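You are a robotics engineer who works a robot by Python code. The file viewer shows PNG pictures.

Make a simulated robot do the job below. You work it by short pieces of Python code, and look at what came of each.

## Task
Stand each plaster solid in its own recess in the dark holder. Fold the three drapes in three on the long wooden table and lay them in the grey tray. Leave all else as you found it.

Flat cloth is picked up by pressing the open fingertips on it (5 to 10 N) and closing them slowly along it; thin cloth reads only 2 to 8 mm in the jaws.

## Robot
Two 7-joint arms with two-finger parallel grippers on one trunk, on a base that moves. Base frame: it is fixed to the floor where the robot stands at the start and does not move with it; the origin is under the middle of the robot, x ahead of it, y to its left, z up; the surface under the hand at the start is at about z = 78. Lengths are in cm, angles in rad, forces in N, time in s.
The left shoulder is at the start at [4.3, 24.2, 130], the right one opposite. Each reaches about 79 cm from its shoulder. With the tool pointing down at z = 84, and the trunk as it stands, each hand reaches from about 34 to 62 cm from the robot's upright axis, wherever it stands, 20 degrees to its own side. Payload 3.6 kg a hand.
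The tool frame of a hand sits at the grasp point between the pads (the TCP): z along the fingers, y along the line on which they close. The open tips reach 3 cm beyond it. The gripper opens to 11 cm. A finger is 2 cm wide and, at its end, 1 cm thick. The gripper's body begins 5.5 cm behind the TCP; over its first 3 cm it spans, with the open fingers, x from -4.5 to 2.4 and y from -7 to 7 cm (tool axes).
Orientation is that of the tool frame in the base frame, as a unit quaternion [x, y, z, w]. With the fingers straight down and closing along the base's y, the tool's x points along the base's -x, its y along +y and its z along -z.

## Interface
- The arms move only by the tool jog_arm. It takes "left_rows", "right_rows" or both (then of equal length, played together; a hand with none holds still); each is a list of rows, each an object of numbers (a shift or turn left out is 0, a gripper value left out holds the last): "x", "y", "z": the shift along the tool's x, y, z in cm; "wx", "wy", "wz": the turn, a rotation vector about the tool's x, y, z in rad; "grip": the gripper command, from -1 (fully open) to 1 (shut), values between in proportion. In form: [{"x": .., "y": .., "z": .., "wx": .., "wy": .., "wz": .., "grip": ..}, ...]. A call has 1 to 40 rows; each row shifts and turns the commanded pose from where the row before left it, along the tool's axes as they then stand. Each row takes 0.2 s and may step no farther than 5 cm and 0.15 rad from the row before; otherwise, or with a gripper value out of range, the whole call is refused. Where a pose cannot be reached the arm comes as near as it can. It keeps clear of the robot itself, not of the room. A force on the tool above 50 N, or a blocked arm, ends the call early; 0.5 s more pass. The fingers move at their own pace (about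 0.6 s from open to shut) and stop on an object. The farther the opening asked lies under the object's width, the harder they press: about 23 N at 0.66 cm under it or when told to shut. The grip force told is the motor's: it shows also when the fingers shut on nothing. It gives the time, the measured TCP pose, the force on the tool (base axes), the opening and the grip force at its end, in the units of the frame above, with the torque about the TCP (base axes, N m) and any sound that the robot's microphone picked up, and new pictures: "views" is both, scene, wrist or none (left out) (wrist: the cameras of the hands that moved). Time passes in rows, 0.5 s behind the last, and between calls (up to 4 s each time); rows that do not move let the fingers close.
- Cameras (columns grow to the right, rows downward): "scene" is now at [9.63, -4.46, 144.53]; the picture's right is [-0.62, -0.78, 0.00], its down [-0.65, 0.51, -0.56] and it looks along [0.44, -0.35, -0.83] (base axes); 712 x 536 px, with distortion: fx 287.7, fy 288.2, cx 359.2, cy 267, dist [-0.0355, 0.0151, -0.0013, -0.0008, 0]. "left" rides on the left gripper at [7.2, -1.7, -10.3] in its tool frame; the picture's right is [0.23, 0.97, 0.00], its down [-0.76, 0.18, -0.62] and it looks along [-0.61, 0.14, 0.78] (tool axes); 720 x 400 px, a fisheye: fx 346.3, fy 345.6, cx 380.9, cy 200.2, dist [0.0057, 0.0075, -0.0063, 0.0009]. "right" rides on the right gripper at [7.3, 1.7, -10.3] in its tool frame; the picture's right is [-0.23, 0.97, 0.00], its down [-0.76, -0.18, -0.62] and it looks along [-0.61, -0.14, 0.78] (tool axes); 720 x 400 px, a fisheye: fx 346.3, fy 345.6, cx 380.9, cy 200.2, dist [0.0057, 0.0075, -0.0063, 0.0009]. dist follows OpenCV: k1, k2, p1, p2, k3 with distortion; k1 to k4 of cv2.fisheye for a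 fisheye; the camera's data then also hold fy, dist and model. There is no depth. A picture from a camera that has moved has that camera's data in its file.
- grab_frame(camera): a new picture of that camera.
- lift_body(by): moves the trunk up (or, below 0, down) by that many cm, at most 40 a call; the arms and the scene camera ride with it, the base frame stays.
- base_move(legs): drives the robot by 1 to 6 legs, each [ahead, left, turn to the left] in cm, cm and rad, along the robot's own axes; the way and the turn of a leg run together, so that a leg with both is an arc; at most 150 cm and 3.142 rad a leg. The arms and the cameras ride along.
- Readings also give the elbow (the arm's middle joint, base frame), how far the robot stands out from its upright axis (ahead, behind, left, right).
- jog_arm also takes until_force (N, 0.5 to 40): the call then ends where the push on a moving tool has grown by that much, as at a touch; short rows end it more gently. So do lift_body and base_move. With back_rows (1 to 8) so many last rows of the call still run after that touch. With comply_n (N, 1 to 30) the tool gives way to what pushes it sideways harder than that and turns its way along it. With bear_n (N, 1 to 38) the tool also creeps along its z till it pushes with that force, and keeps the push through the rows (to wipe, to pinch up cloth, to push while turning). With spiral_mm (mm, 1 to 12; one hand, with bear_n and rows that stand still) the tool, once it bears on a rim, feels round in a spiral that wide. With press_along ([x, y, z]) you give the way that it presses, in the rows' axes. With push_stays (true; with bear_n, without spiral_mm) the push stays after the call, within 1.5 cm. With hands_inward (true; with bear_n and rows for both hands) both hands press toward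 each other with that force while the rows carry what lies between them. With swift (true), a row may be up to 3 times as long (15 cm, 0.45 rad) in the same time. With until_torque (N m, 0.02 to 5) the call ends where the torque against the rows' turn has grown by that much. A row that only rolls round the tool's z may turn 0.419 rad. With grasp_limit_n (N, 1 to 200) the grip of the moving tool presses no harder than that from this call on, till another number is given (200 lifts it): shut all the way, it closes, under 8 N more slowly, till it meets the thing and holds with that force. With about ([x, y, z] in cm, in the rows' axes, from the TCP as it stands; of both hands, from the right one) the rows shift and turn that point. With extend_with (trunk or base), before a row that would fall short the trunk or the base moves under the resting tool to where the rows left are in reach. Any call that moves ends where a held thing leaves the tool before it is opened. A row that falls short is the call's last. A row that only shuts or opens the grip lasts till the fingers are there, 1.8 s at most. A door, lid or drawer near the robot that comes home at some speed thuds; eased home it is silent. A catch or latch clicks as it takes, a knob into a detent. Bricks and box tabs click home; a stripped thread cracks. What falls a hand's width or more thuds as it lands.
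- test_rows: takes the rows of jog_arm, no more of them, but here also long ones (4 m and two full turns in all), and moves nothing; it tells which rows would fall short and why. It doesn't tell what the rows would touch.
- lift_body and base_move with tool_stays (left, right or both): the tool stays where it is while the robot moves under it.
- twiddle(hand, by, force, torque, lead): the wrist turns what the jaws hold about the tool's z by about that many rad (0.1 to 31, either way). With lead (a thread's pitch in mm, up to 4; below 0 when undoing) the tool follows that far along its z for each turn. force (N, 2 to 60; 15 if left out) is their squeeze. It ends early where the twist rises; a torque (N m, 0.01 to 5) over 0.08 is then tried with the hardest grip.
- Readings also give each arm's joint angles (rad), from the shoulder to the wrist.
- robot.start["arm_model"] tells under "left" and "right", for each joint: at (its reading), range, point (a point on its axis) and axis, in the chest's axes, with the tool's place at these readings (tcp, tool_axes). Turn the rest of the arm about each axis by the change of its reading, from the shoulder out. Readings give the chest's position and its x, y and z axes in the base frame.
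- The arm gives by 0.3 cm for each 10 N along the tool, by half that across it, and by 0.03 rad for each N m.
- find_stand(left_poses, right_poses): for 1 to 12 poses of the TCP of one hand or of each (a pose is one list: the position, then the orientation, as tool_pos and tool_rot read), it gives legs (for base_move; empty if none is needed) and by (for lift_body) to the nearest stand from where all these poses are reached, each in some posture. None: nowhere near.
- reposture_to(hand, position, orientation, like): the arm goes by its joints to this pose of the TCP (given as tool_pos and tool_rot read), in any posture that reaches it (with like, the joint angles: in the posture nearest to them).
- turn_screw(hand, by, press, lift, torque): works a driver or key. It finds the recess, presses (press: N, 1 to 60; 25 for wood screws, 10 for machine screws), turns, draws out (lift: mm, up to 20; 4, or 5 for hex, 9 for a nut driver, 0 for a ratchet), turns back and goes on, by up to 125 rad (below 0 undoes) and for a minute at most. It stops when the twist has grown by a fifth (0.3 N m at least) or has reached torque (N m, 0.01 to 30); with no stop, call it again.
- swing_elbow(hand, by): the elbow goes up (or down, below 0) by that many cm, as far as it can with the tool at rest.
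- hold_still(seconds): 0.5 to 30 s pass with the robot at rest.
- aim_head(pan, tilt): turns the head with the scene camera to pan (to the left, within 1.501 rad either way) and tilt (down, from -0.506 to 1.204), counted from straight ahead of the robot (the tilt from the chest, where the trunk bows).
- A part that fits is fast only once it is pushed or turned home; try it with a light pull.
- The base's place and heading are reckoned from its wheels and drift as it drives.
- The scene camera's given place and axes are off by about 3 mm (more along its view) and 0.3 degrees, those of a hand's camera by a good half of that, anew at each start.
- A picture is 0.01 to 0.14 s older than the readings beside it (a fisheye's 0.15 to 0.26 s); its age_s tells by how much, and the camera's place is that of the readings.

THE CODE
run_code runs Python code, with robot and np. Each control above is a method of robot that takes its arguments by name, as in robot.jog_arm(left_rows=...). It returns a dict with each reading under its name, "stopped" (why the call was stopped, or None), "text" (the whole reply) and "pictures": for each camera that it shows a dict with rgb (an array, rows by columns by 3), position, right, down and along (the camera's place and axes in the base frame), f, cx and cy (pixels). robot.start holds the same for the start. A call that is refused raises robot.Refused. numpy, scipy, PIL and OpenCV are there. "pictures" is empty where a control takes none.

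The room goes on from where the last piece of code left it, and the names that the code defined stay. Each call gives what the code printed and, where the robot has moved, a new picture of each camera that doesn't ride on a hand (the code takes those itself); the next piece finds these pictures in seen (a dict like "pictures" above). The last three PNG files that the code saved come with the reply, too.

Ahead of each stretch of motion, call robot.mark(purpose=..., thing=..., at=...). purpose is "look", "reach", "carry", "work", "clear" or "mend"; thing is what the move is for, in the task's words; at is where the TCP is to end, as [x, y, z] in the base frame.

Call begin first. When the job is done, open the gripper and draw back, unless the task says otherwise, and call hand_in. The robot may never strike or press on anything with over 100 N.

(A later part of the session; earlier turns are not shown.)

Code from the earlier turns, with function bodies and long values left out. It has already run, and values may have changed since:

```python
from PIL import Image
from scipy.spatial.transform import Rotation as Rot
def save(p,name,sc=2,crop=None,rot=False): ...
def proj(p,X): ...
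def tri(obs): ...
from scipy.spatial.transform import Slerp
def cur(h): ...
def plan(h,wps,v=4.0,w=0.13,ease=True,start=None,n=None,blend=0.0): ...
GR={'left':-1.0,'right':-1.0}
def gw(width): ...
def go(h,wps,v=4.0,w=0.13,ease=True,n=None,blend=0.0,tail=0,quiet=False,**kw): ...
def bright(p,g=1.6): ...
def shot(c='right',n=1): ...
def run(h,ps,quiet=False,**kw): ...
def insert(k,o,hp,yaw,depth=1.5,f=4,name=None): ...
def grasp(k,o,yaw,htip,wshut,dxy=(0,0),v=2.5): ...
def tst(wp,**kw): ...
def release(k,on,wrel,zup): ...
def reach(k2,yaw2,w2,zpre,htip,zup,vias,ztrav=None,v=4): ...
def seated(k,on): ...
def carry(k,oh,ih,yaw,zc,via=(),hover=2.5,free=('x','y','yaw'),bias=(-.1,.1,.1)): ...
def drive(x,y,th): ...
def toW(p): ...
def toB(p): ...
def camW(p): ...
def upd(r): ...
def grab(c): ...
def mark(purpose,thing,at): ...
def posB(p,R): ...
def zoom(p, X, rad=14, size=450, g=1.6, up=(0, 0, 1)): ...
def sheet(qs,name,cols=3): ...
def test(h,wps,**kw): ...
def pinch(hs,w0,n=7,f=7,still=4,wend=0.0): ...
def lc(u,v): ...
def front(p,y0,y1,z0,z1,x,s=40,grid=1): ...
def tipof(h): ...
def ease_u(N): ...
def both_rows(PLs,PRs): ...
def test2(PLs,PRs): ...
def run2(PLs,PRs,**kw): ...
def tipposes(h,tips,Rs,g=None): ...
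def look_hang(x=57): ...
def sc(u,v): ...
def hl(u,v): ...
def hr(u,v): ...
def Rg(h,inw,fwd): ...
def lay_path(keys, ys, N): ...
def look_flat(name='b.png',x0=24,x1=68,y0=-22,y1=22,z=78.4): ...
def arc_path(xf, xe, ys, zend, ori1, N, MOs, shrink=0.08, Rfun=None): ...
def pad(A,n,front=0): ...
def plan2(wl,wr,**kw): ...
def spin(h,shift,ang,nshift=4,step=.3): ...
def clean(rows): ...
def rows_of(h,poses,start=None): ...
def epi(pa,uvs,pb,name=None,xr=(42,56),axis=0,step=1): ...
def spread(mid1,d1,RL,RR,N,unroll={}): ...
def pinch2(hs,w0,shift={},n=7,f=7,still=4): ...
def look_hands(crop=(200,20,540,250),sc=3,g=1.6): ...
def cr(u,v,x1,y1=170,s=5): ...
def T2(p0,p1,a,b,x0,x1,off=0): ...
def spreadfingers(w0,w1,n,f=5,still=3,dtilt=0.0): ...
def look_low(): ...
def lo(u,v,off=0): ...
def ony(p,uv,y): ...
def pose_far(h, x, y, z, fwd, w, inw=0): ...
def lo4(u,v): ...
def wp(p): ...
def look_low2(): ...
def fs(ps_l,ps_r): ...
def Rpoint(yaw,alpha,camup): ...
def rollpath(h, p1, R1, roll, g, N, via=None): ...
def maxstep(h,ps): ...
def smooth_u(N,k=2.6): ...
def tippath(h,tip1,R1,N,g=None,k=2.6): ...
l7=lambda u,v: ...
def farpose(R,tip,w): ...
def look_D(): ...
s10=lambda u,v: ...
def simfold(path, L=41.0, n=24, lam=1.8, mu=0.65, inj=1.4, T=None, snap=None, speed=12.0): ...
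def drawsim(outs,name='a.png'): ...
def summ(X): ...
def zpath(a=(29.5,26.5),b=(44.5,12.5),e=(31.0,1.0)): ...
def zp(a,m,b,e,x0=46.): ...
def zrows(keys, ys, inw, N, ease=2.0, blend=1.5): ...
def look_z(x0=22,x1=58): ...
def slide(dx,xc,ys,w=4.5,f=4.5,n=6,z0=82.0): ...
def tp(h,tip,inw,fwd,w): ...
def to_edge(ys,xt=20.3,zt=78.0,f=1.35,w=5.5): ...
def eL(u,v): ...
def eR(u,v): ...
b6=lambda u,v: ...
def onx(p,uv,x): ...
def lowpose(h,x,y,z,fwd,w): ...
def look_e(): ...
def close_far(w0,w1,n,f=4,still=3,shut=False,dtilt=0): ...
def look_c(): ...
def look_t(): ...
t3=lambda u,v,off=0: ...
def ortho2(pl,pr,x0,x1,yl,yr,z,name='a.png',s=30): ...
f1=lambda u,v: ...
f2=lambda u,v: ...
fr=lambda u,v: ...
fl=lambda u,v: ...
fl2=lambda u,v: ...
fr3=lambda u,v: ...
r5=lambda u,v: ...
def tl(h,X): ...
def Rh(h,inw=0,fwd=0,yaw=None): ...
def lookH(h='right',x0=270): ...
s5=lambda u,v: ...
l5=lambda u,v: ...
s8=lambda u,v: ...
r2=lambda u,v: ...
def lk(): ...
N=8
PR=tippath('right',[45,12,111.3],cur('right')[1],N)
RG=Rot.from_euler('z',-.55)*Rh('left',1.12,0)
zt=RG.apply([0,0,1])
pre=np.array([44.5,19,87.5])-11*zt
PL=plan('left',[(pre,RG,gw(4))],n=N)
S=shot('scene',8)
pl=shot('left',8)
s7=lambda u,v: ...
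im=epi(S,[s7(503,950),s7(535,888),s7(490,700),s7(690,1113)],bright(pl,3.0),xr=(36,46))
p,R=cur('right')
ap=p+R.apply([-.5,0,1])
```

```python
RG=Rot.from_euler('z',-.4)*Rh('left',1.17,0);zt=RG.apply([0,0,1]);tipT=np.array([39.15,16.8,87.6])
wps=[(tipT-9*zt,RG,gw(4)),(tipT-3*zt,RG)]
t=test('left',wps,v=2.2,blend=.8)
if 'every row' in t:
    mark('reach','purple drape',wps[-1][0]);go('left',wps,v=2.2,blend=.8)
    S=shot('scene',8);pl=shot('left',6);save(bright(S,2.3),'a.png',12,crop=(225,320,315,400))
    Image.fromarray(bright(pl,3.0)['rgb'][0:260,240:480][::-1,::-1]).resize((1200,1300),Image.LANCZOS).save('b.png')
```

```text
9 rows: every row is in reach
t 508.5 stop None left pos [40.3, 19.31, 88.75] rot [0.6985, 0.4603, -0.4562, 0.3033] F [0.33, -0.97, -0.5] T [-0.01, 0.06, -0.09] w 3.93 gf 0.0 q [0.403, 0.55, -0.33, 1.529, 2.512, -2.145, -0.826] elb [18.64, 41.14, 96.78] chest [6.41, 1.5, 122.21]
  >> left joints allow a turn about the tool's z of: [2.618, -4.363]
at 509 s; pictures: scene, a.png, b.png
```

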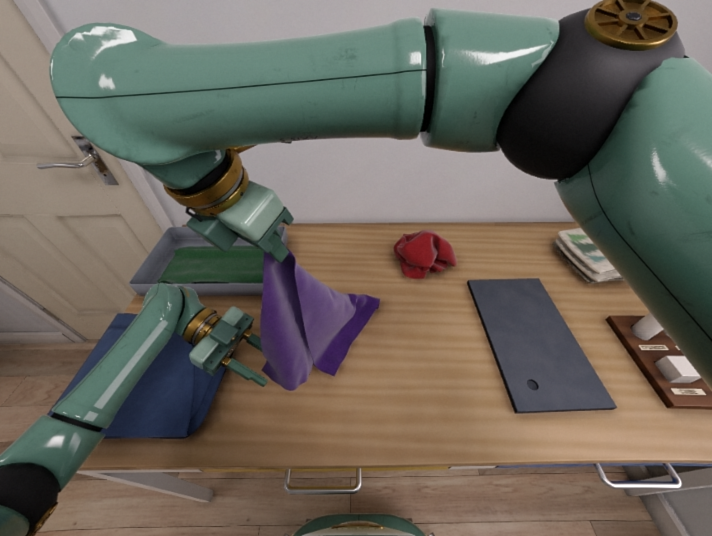

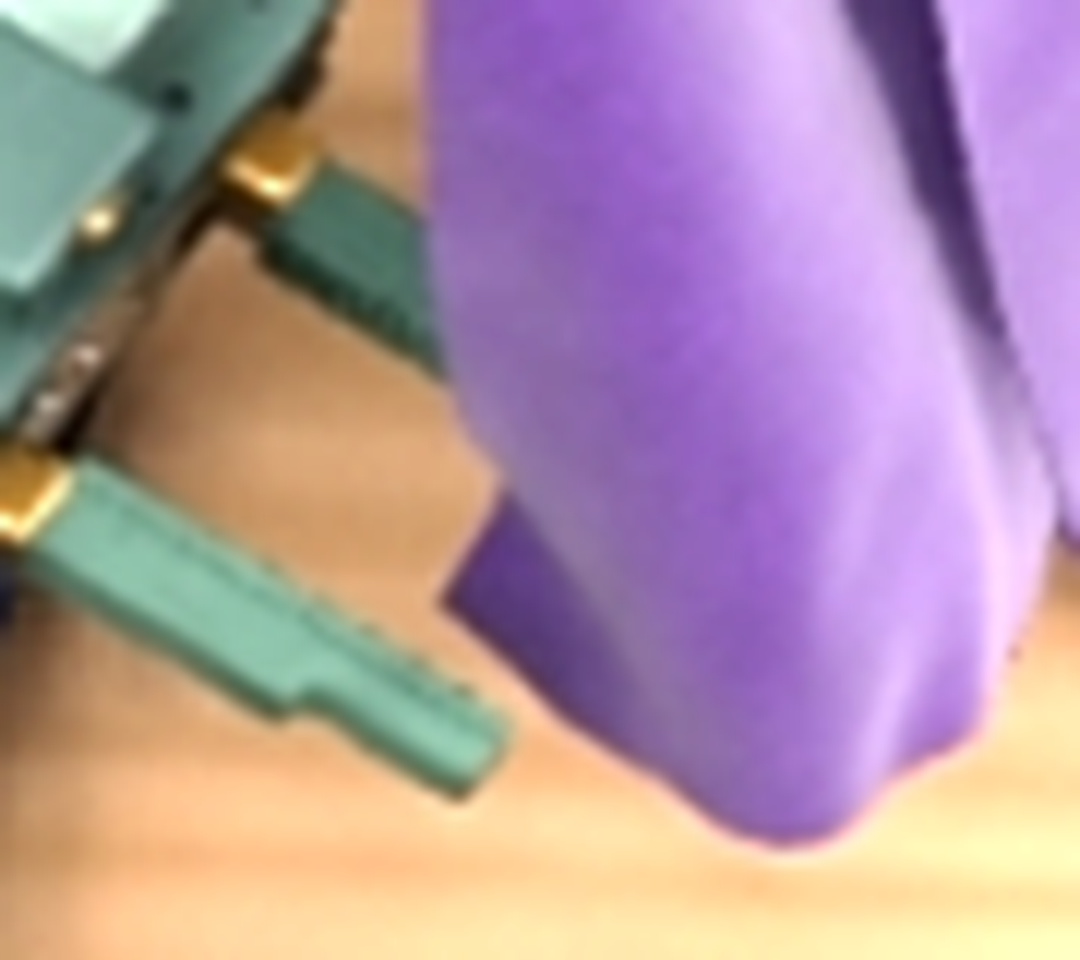

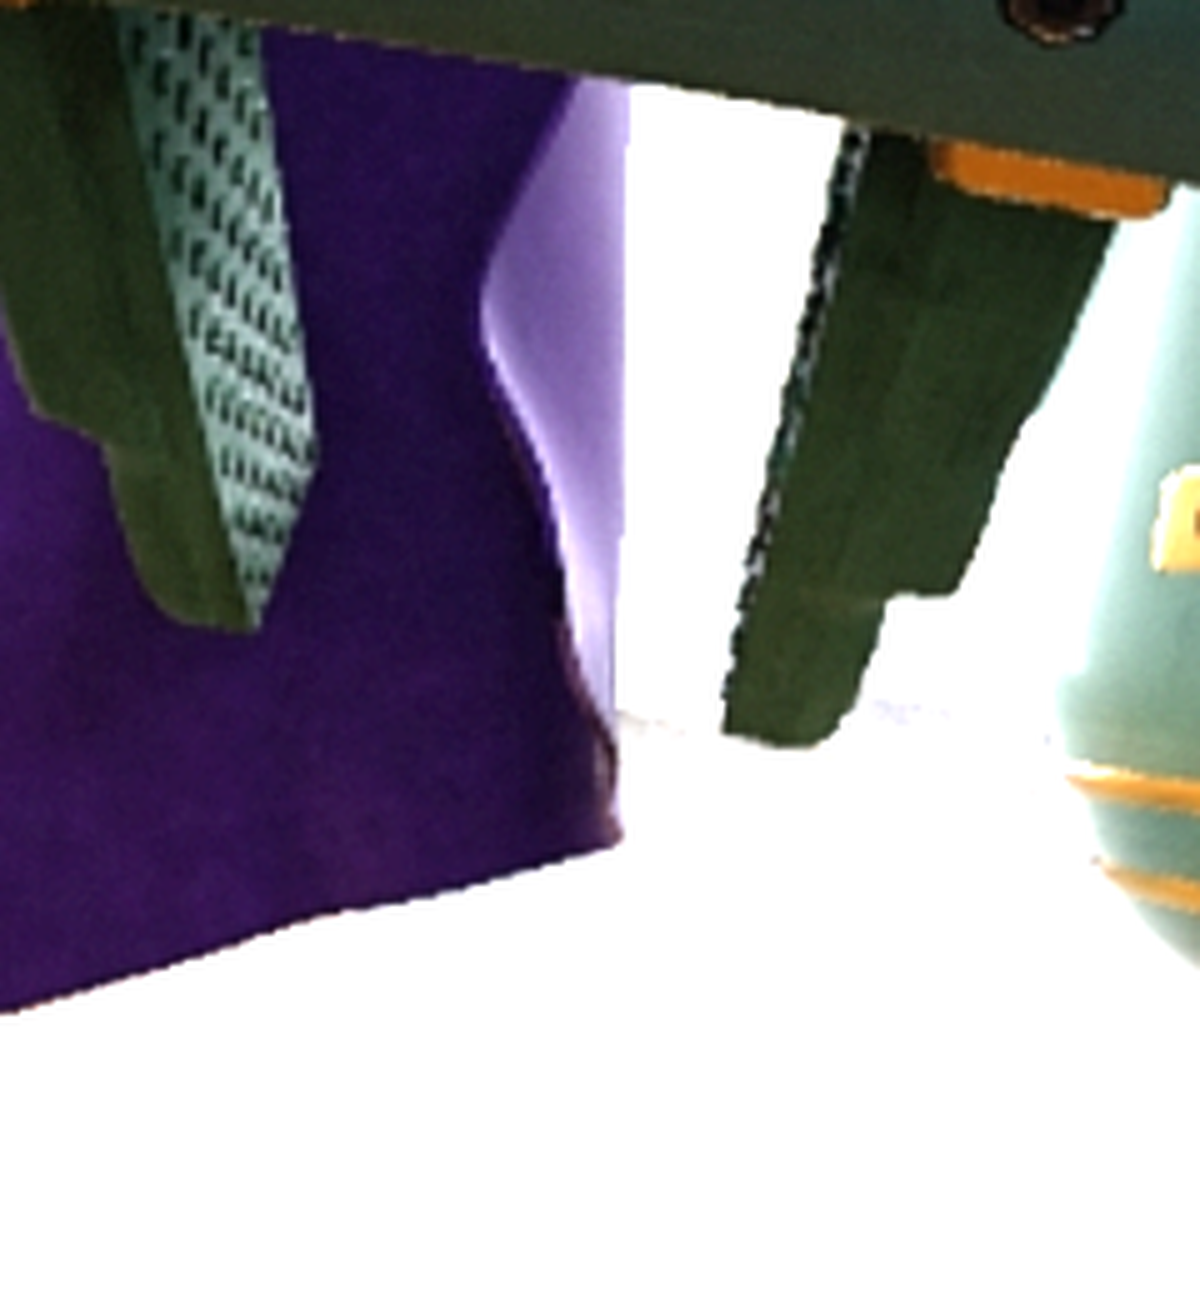

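```python
s12=lambda u,v:(225+u/12-.5,320+v/12-.5)
for uv in((560,560),(567,620),(580,680)):
    X,e_=tri([(S,s12(440,600)),(pl,l5(*uv))]);print(X,e_,tl('left',X))
p,R=cur('left')
# check the head camera against the near fingertip
for pt in([1,-1.965,3],[-1,-1.965,3],[1,-2.965,3],[-1,-2.965,3],[1,1.965,3]): print(pt,((proj(S,p+R.apply(pt))[0]+.5-[225,320])*12).round(0),((np.array([480,260])-proj(pl,p+R.apply(pt))[0]-.5)*5).round(0))
Image.fromarray(bright(pl,4)['rgb'][80:200,330:410][::-1,::-1]).resize((800,1200),Image.LANCZOS).save('c.png')
```

```text
[39.48  19.238 87.618] [array([-0.1,  0.3]), array([1.4, 0.6])] [ 0.88 -0.73  0.81]
[39.525 19.405 87.218] [array([-0.4,  1. ]), array([4.6, 2.4])] [ 1.32 -0.76  0.81]
[39.546 19.575 86.841] [array([-0.8,  1.8]), array([8.3, 4.3])] [ 1.73 -0.8   0.81]
[1, -1.965, 3] [514. 755.] [686. 725.]
[-1, -1.965, 3] [530. 726.] [724. 527.]
[1, -2.965, 3] [474. 816.] [803. 747.]
[-1, -2.965, 3] [489. 789.] [833. 547.]
[1, 1.965, 3] [661. 527.] [239. 632.]
at 509 s; pictures: c.png
```

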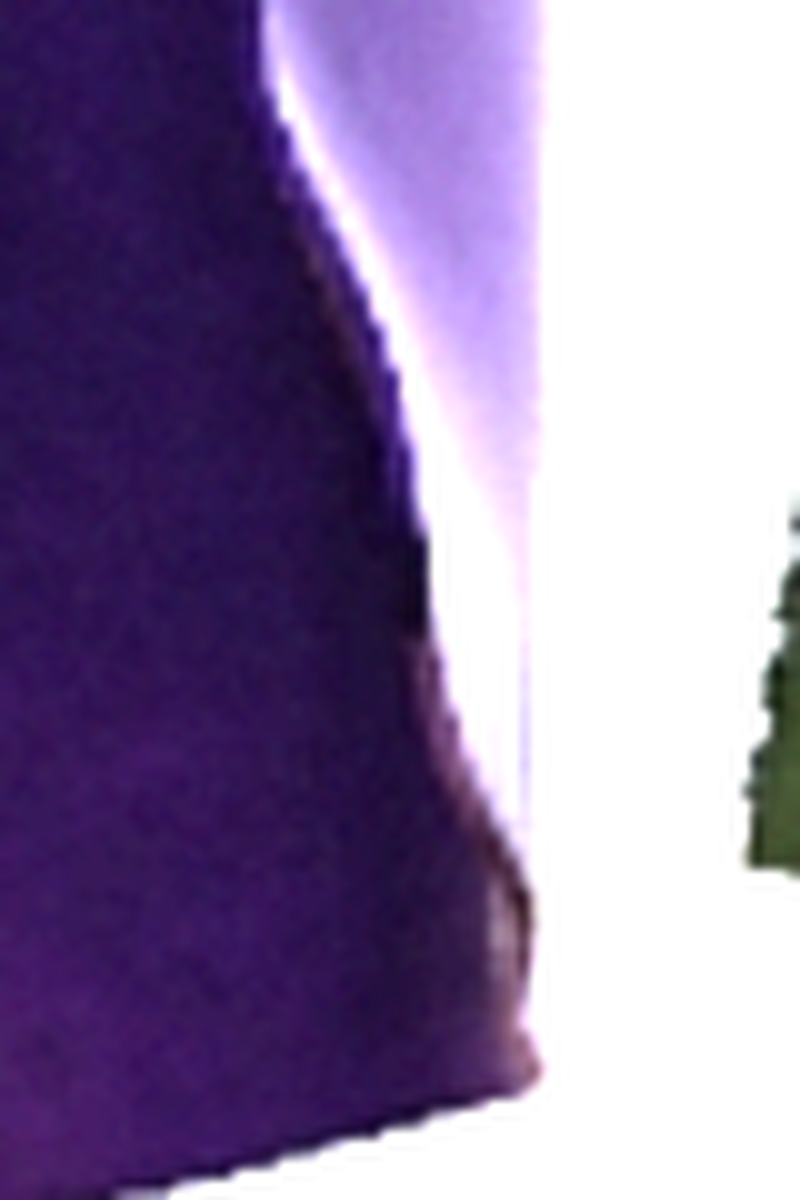

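```python
p,R=cur('left');mark('work','purple drape',p+R.apply([0,-.5,.4]))
ps=[(p+R.apply([-.1*u,-.5*u,.4*min(1,u*1.5)]),R,g) for u,g in((.4,gw(2.8)),(.8,gw(1.7)),(1,gw(.7)),(1,1.0))]
run('left',ps)
S=shot('scene',8);pl=shot('left',6);save(bright(S,2.3),'a.png',12,crop=(225,320,315,400))
Image.fromarray(bright(pl,3.5)['rgb'][30:230,270:490][::-1,::-1]).resize((1100,1000),Image.LANCZOS).save('b.png')
print(tipof('left'),tipof('right'),np.linalg.norm(tipof('left')-tipof('right')))
```

```text
t 510.0 stop None left pos [39.67, 19.17, 88.69] rot [0.6975, 0.4613, -0.4562, 0.3043] F [0.05, -0.4, -0.3] T [-0.03, 0.04, -0.03] w 0.21 gf 20.3 q [0.38, 0.553, -0.325, 1.555, 2.505, -2.133, -0.826] elb [18.09, 41.25, 96.7] chest [6.41, 1.5, 122.21]
  >> left joints allow a turn about the tool's z of: [2.618, -4.538]
[38.603 16.634 87.494] [ 44.998  12.043 111.272] 25.047334158055733
at 510 s; pictures: scene, a.png, b.png
```

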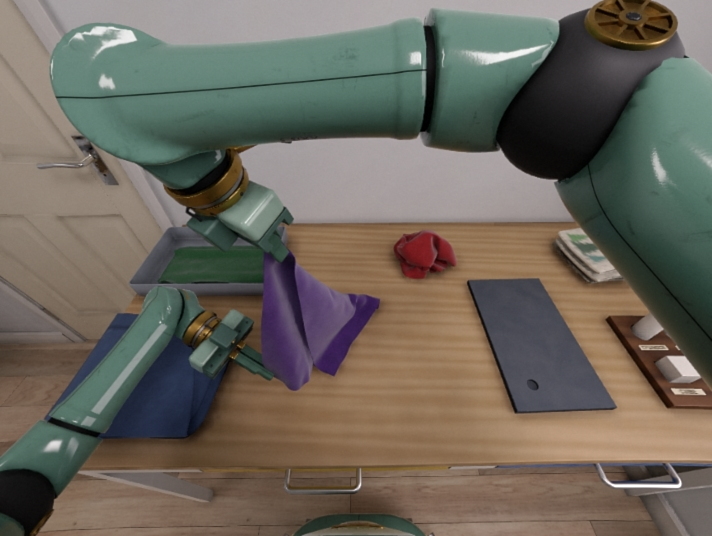

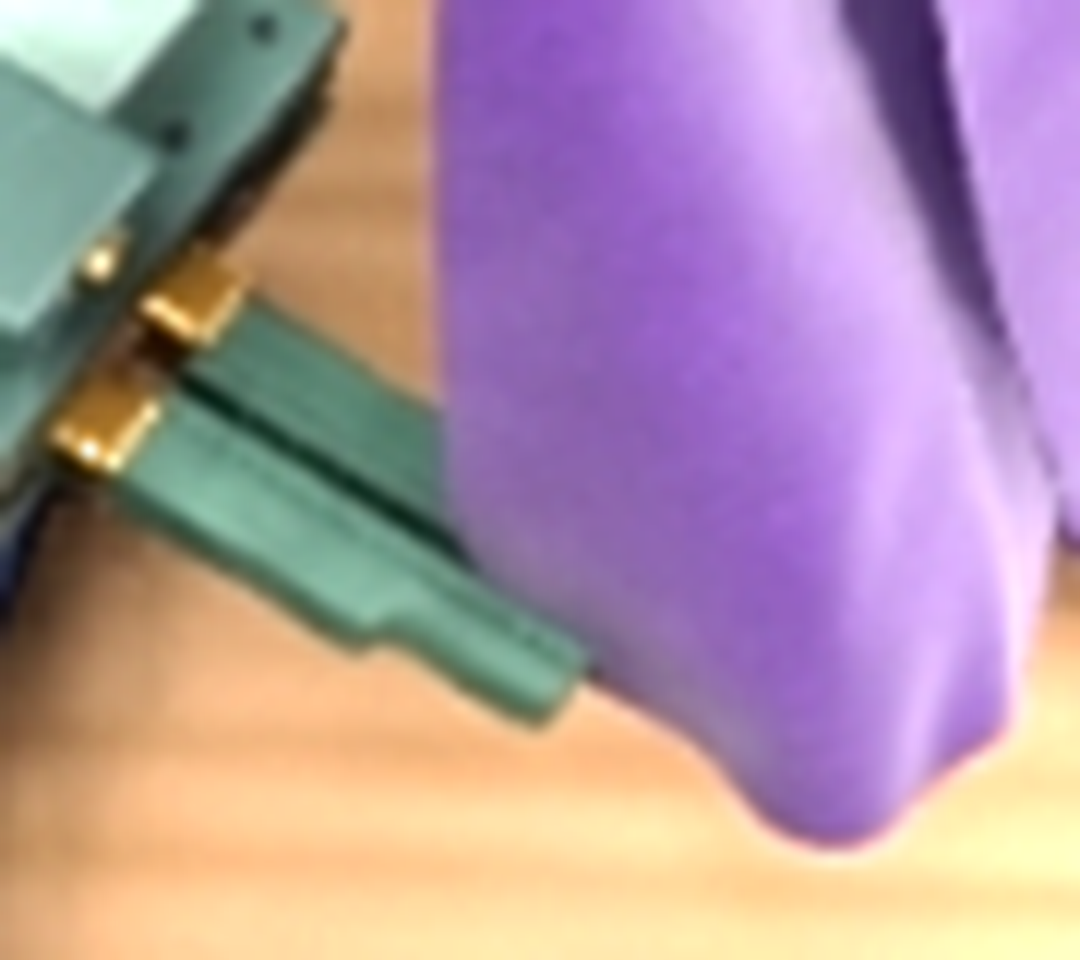

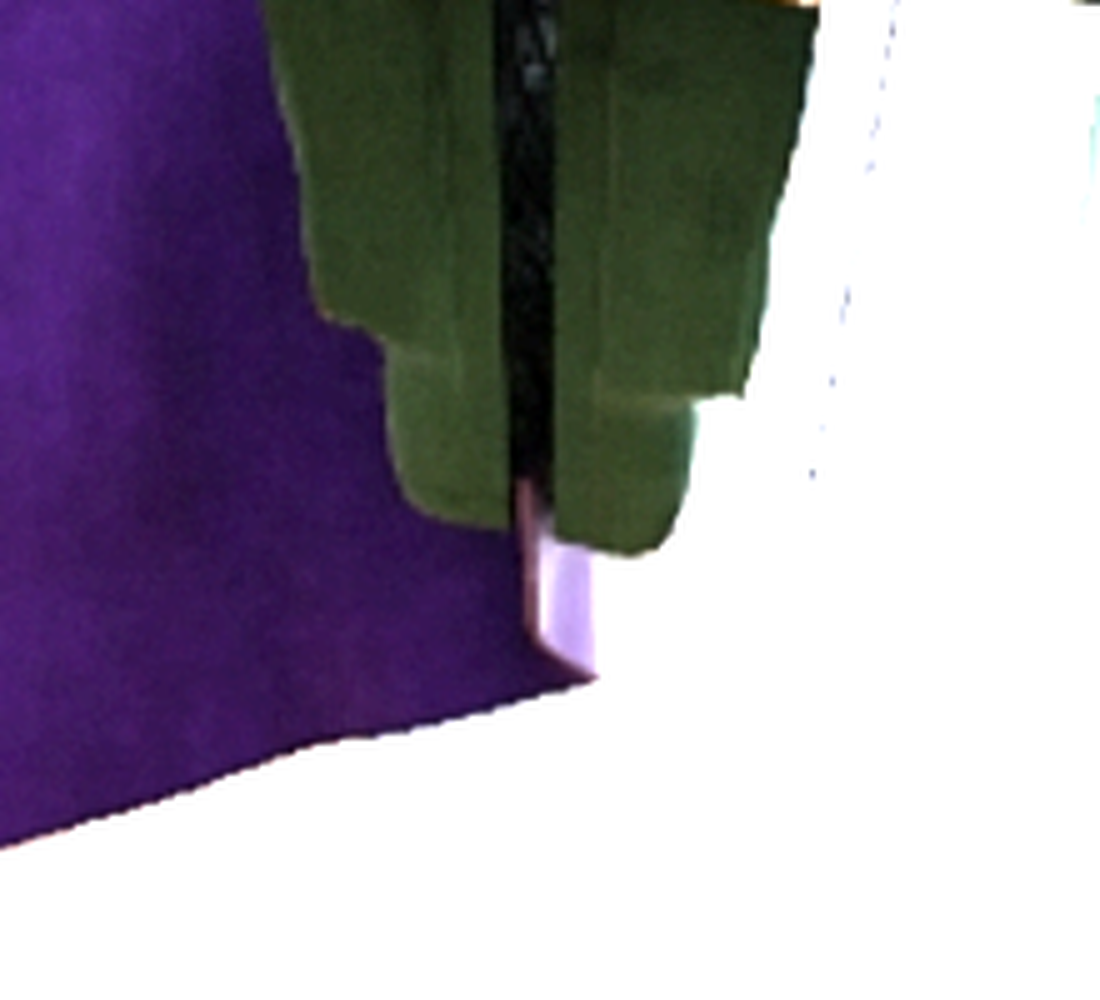

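```python
EX={'left':np.array([-1,0,1.7]),'right':np.array([-1,0,.6])}
def exitof(h): p,R=cur(h);return p+R.apply(EX[h])
def spread2(mid1,d1,RL,RR,N,dip=.6,zpow=1.5):
    a,b=exitof('left'),exitof('right');m0=(a+b)/2;v0=a-b;d0=np.linalg.norm(v0);v0/=d0;v1=np.array([0,1.,0])
    ax=np.cross(v0,v1);ang=np.arctan2(np.linalg.norm(ax),v0@v1);ax/=np.linalg.norm(ax)
    U=np.minimum(ease_u(N),1);out={'left':[],'right':[]};sl={h:Slerp([0,1],Rot.concatenate([cur(h)[1],R])) for h,R in(('left',RL),('right',RR))}
    for u in U:
        v=Rot.from_rotvec(ax*ang*u).apply(v0)*(d0+(d1-d0)*u-dip*np.sin(np.pi*u))/2;m=m0+(np.array(mid1)-m0)*np.array([u,u,1-(1-u)**zpow])
        for h,s in(('left',1),('right',-1)): R=sl[h](u);out[h].append((m+s*v-R.apply(EX[h]),R,GR[h]))
    return out['left'],out['right']
print(np.linalg.norm(exitof('left')-exitof('right')))
PL,PR=spread2([59,1,122.5],23.3,Rh('left',.25,.6),Rh('right',.2,.6),17,dip=1.0)
print(maxstep('left',PL),maxstep('right',PR))
if test2(PL,PR):
    mark('work','purple drape',PR[-1][0]);run2(PL,PR)
```

```text
25.048681029221147
(np.float64(0.07940718535955528), np.float64(2.8163186648899643)) (np.float64(0.07107831670166993), np.float64(2.7453976753236664))
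17 rows: every row is in reach
t 514.0 stop None left pos [58.34, 14.14, 123.65] rot [0.6965, 0.6445, 0.1202, 0.2918] F [-0.09, -0.11, -0.8] T [0.01, 0.0, 0.01] w 0.21 gf 20.6 q [1.515, 0.447, -0.745, 1.724, 1.89, -2.272, 0.141] elb [37.27, 37.29, 119.19] chest [6.42, 1.48, 122.29]
t 514.0 stop None right pos [58.76, -11.81, 122.79] rot [-0.6929, 0.6524, -0.1395, 0.2736] F [-0.94, -0.53, -0.6] T [0.05, -0.13, 0.03] w 0.21 gf 19.1 q [1.95, 0.644, -1.401, 1.717, 1.911, -1.679, -0.021] elb [33.97, -39.18, 129.41] chest [6.42, 1.48, 122.29]
  >> left joints allow a turn about the tool's z of: [3.316, -2.967]
  >> right joints allow a turn about the tool's z of: [3.142, -3.142]
at 514 s; pictures: scene
```

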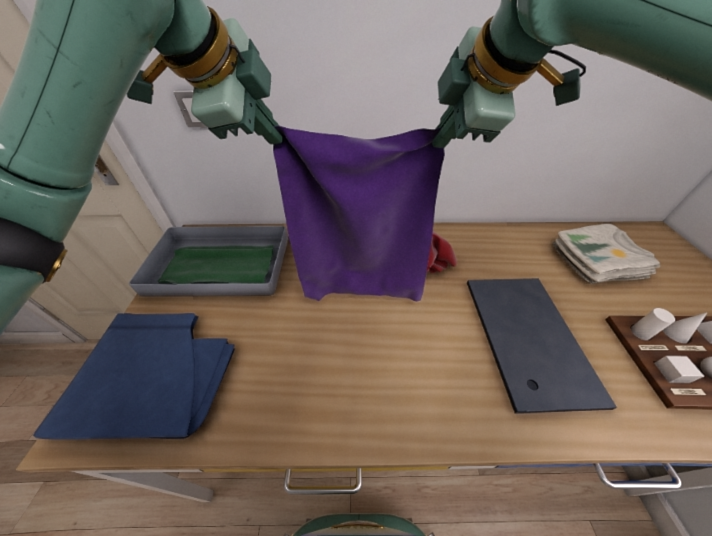

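```python
for i in range(15): grab('left')
S=shot('scene',8);pl=shot('left',4);pr=shot('right',4)
save(bright(S,2.2),'a.png',5,crop=(235,90,475,330))
Image.fromarray(np.vstack([bright(pl,2.4)['rgb'][0:230,220:540][::-1,::-1],bright(pr,2.2)['rgb'][0:230,220:540][::-1,::-1]])).resize((1120,1610),Image.LANCZOS).save('c.png')
Image.fromarray(front(bright(S,2),-18,20,76,126,60,s=22,grid=2)).save('b.png')
print(tipof('left'),tipof('right'))
```

```text
[ 59.971  13.385 121.248] [ 60.411 -11.219 120.356]
at 516 s; pictures: a.png, c.png, b.png
```

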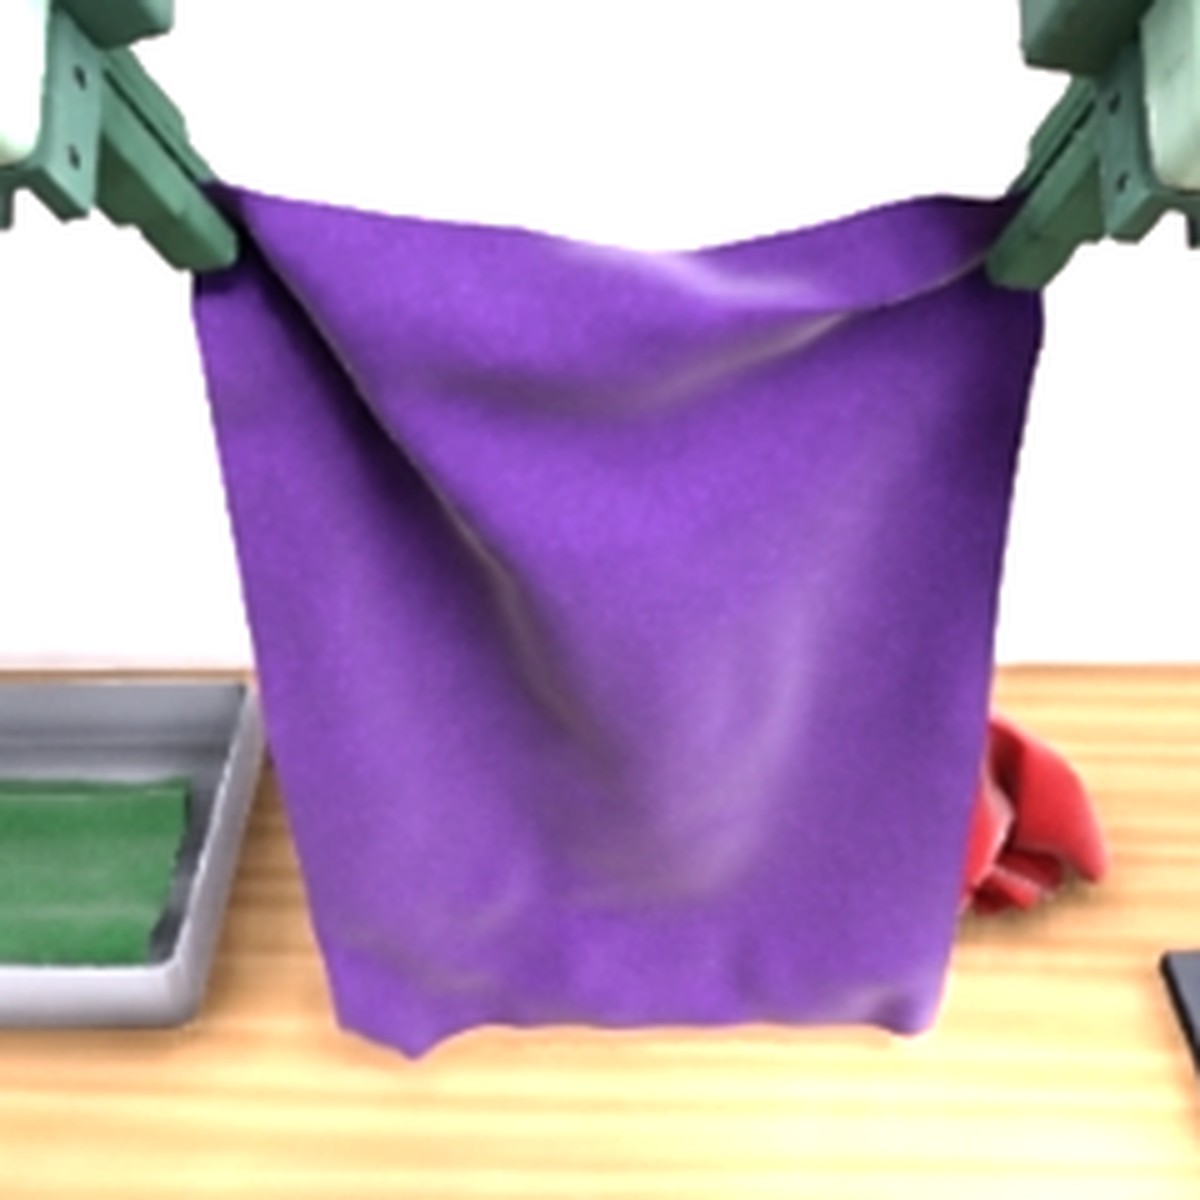

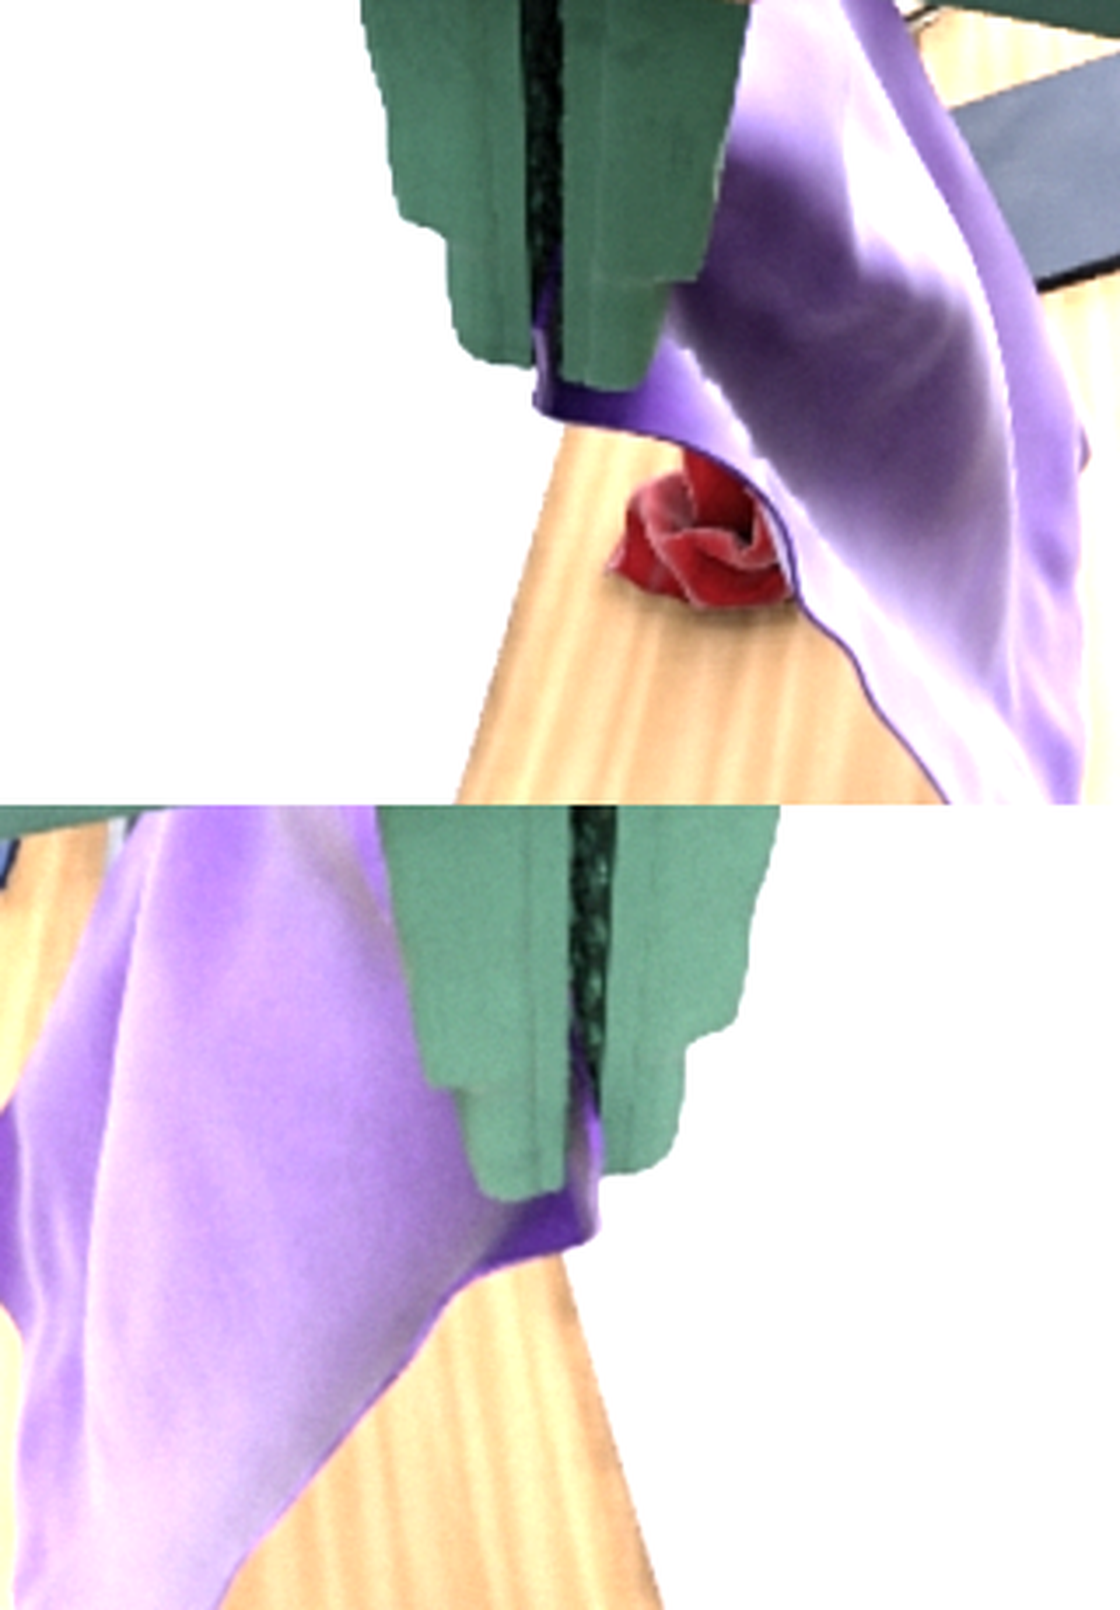

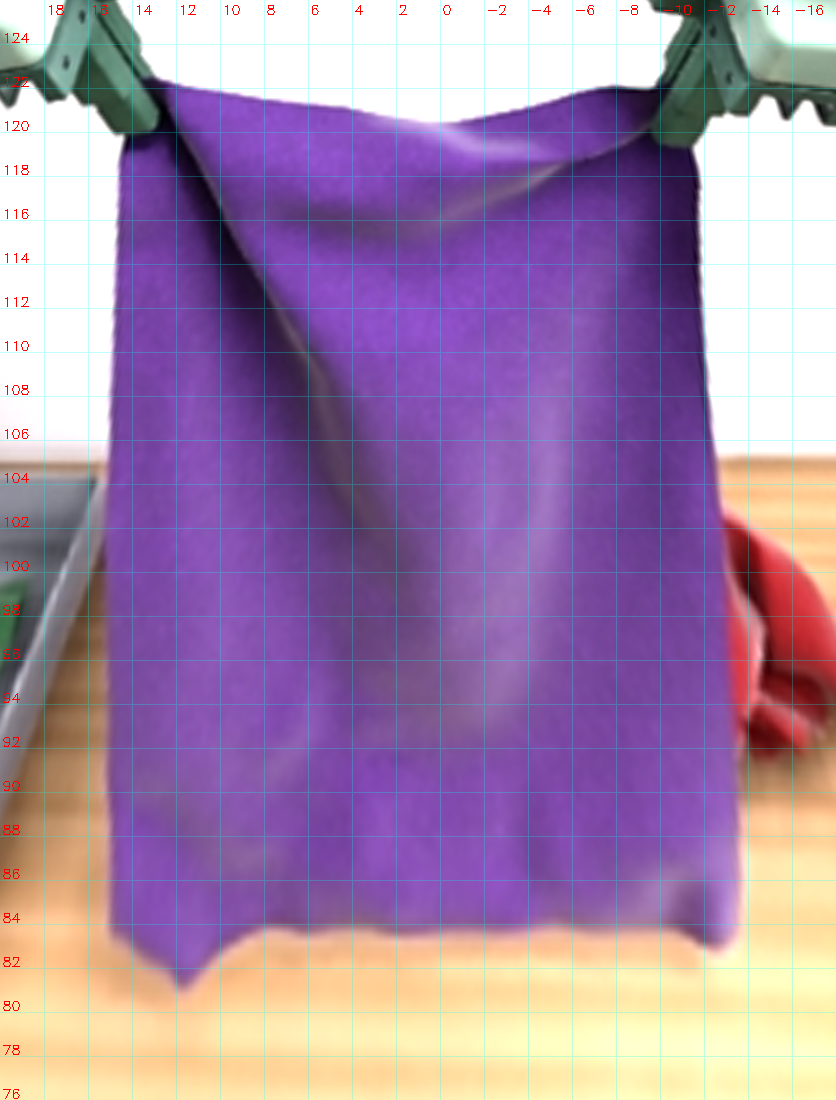

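```python
s5b=lambda u,v:(235+u/5-.5,90+v/5-.5)
pts=[s5b(340,1025),s5b(415,1058),s5b(650,1027),s5b(925,1033)]
a=epi(S,pts,bright(pl,1.5),xr=(54,64))[0:200,120:400][::-1,::-1];b=epi(S,pts,bright(pr,1.5),xr=(54,64))[0:200,360:640][::-1,::-1]
Image.fromarray(np.vstack([a,b])).resize((1120,1600),Image.LANCZOS).save('c.png')
for p_ in pts: print([onx(S,p_,x).round(1).tolist() for x in(57,58,59,60,61)])
```

```text
[[57.0, 14.0, 87.6], [58.0, 14.3, 86.3], [59.0, 14.6, 85.1], [60.0, 14.9, 83.9], [61.0, 15.3, 82.6]]
[[57.0, 10.9, 85.2], [58.0, 11.1, 83.9], [59.0, 11.4, 82.6], [60.0, 11.6, 81.3], [61.0, 11.8, 80.0]]
[[57.0, 0.2, 87.4], [58.0, 0.1, 86.2], [59.0, 0.1, 84.9], [60.0, 0.1, 83.7], [61.0, 0.0, 82.4]]
[[57.0, -12.2, 86.9], [58.0, -12.6, 85.7], [59.0, -12.9, 84.4], [60.0, -13.3, 83.1], [61.0, -13.6, 81.9]]
at 516 s; pictures: c.png
```

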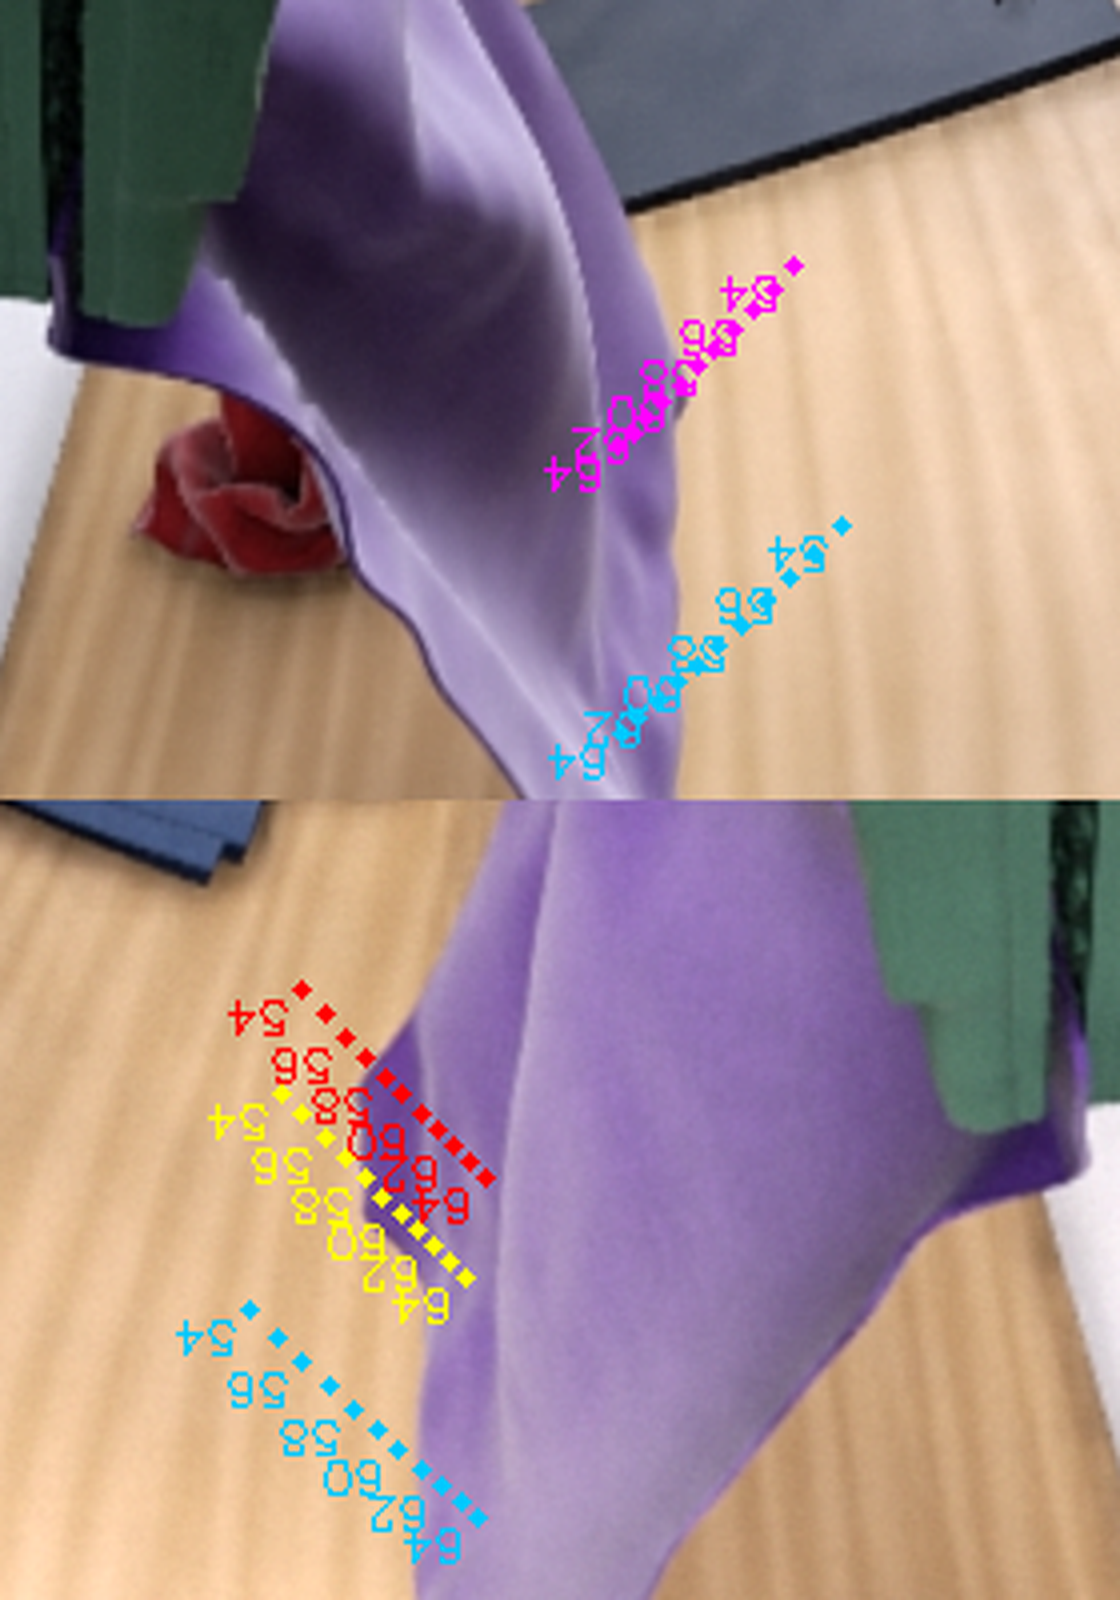

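```python
import time
t_=time.time()
g=[(46.5,41.8,.5),(45.5,40,.45),(36,37.5,.4),(28.5,31,.35),(37.5,22.5,.25),(45.7,13.3,.2),(36,5.8,.35),(32.2,2.5,.5),(31,1.7,.55)]
o=simfold([(46.5,43,.6)]+g,L=41,inj=1.4)
for i in(4,6,-1): print('green',summ(o[i]))
def pk(dx=15,a=0,b=0,c=0):
    return [(46.5+dx,40.0,.5),(45.5+dx,38.1,.45),(36+dx,35.7,.4),(28.8+dx+a,29.5,.35),(37.5+dx,21.3,.25),(45.4+dx+b,12.4,.2),(36.6+dx,5.6,.35),(33.6+dx+c,2.6,.5),(32.7+dx+c,1.7,.55)]
for a,b,c in((0,0,0),):
    o=simfold([(60.3,42.3,.6)]+pk(15,a,b,c),L=40.2,inj=2.2)
    for i in(4,6,-1): print('purple',a,b,c,summ(o[i]))
print(time.time()-t_)
```

```text
green ('edge 28.0', 'turns', [], 'end 44.4', 'maxz 29.0')
green ('edge 45.4', 'turns', [45.8, 30.8], 'end 44.5', 'maxz 11.3')
green ('edge 30.3', 'turns', [42.1, 30.8], 'end 44.5', 'maxz 1.7')
purple 0 0 0 ('edge 43.0', 'turns', [], 'end 58.8', 'maxz 28.3')
purple 0 0 0 ('edge 60.0', 'turns', [60.3, 45.4], 'end 58.8', 'maxz 11.2')
purple 0 0 0 ('edge 46.6', 'turns', [58.2, 45.4], 'end 58.8', 'maxz 1.0')
2.453789472579956
at 516 s; pictures: none, as the robot has not moved
```

```python
K=pk(14)
def two(keys,dz=.6,dx=0): return {'left':[(k[0]+dx,k[1]+dz/2,k[2]) for k in keys],'right':[(k[0],k[1]-dz/2,k[2]) for k in keys]}
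ys={'left':14.2,'right':-12.0};inw={'left':.25,'right':.2}
PL,PR=zrows(two([(60.3,40.6,.52)]+K[1:4]),ys,inw,17)
print(maxstep('left',PL),maxstep('right',PR))
if test2(PL,PR):
    mark('work','purple drape',PR[-1][0]);run2(PL,PR)
    S,pl,pr=look_z(34,70)
```

```text
(np.float64(0.04983259843205921), np.float64(1.4784170198133255)) (np.float64(0.052484710495123904), np.float64(1.4588003460450698))
17 rows: every row is in reach
t 520.4 stop None left pos [41.74, 14.96, 110.78] rot [0.7052, 0.6759, 0.0358, 0.211] F [0.22, -0.88, -0.5] T [0.05, -0.0, 0.0] w 0.21 gf 20.0 q [1.316, 0.749, -0.909, 2.365, 2.087, -2.187, 0.592] elb [31.79, 45.17, 114.81] chest [6.43, 1.47, 122.18]
t 520.4 stop None right pos [41.71, -12.55, 110.24] rot [-0.7046, 0.6805, -0.0535, 0.1939] F [-0.52, 0.13, -0.4] T [0.05, -0.1, 0.01] w 0.21 gf 18.7 q [1.866, 0.874, -1.532, 2.363, 1.937, -1.653, 0.412] elb [30.16, -44.81, 125.99] chest [6.43, 1.47, 122.18]
  >> left joints allow a turn about the tool's z of: [4.014, -2.618]
  >> right joints allow a turn about the tool's z of: [2.618, -4.014]
at 521 s; pictures: scene, b.png, a.png, c.png
```

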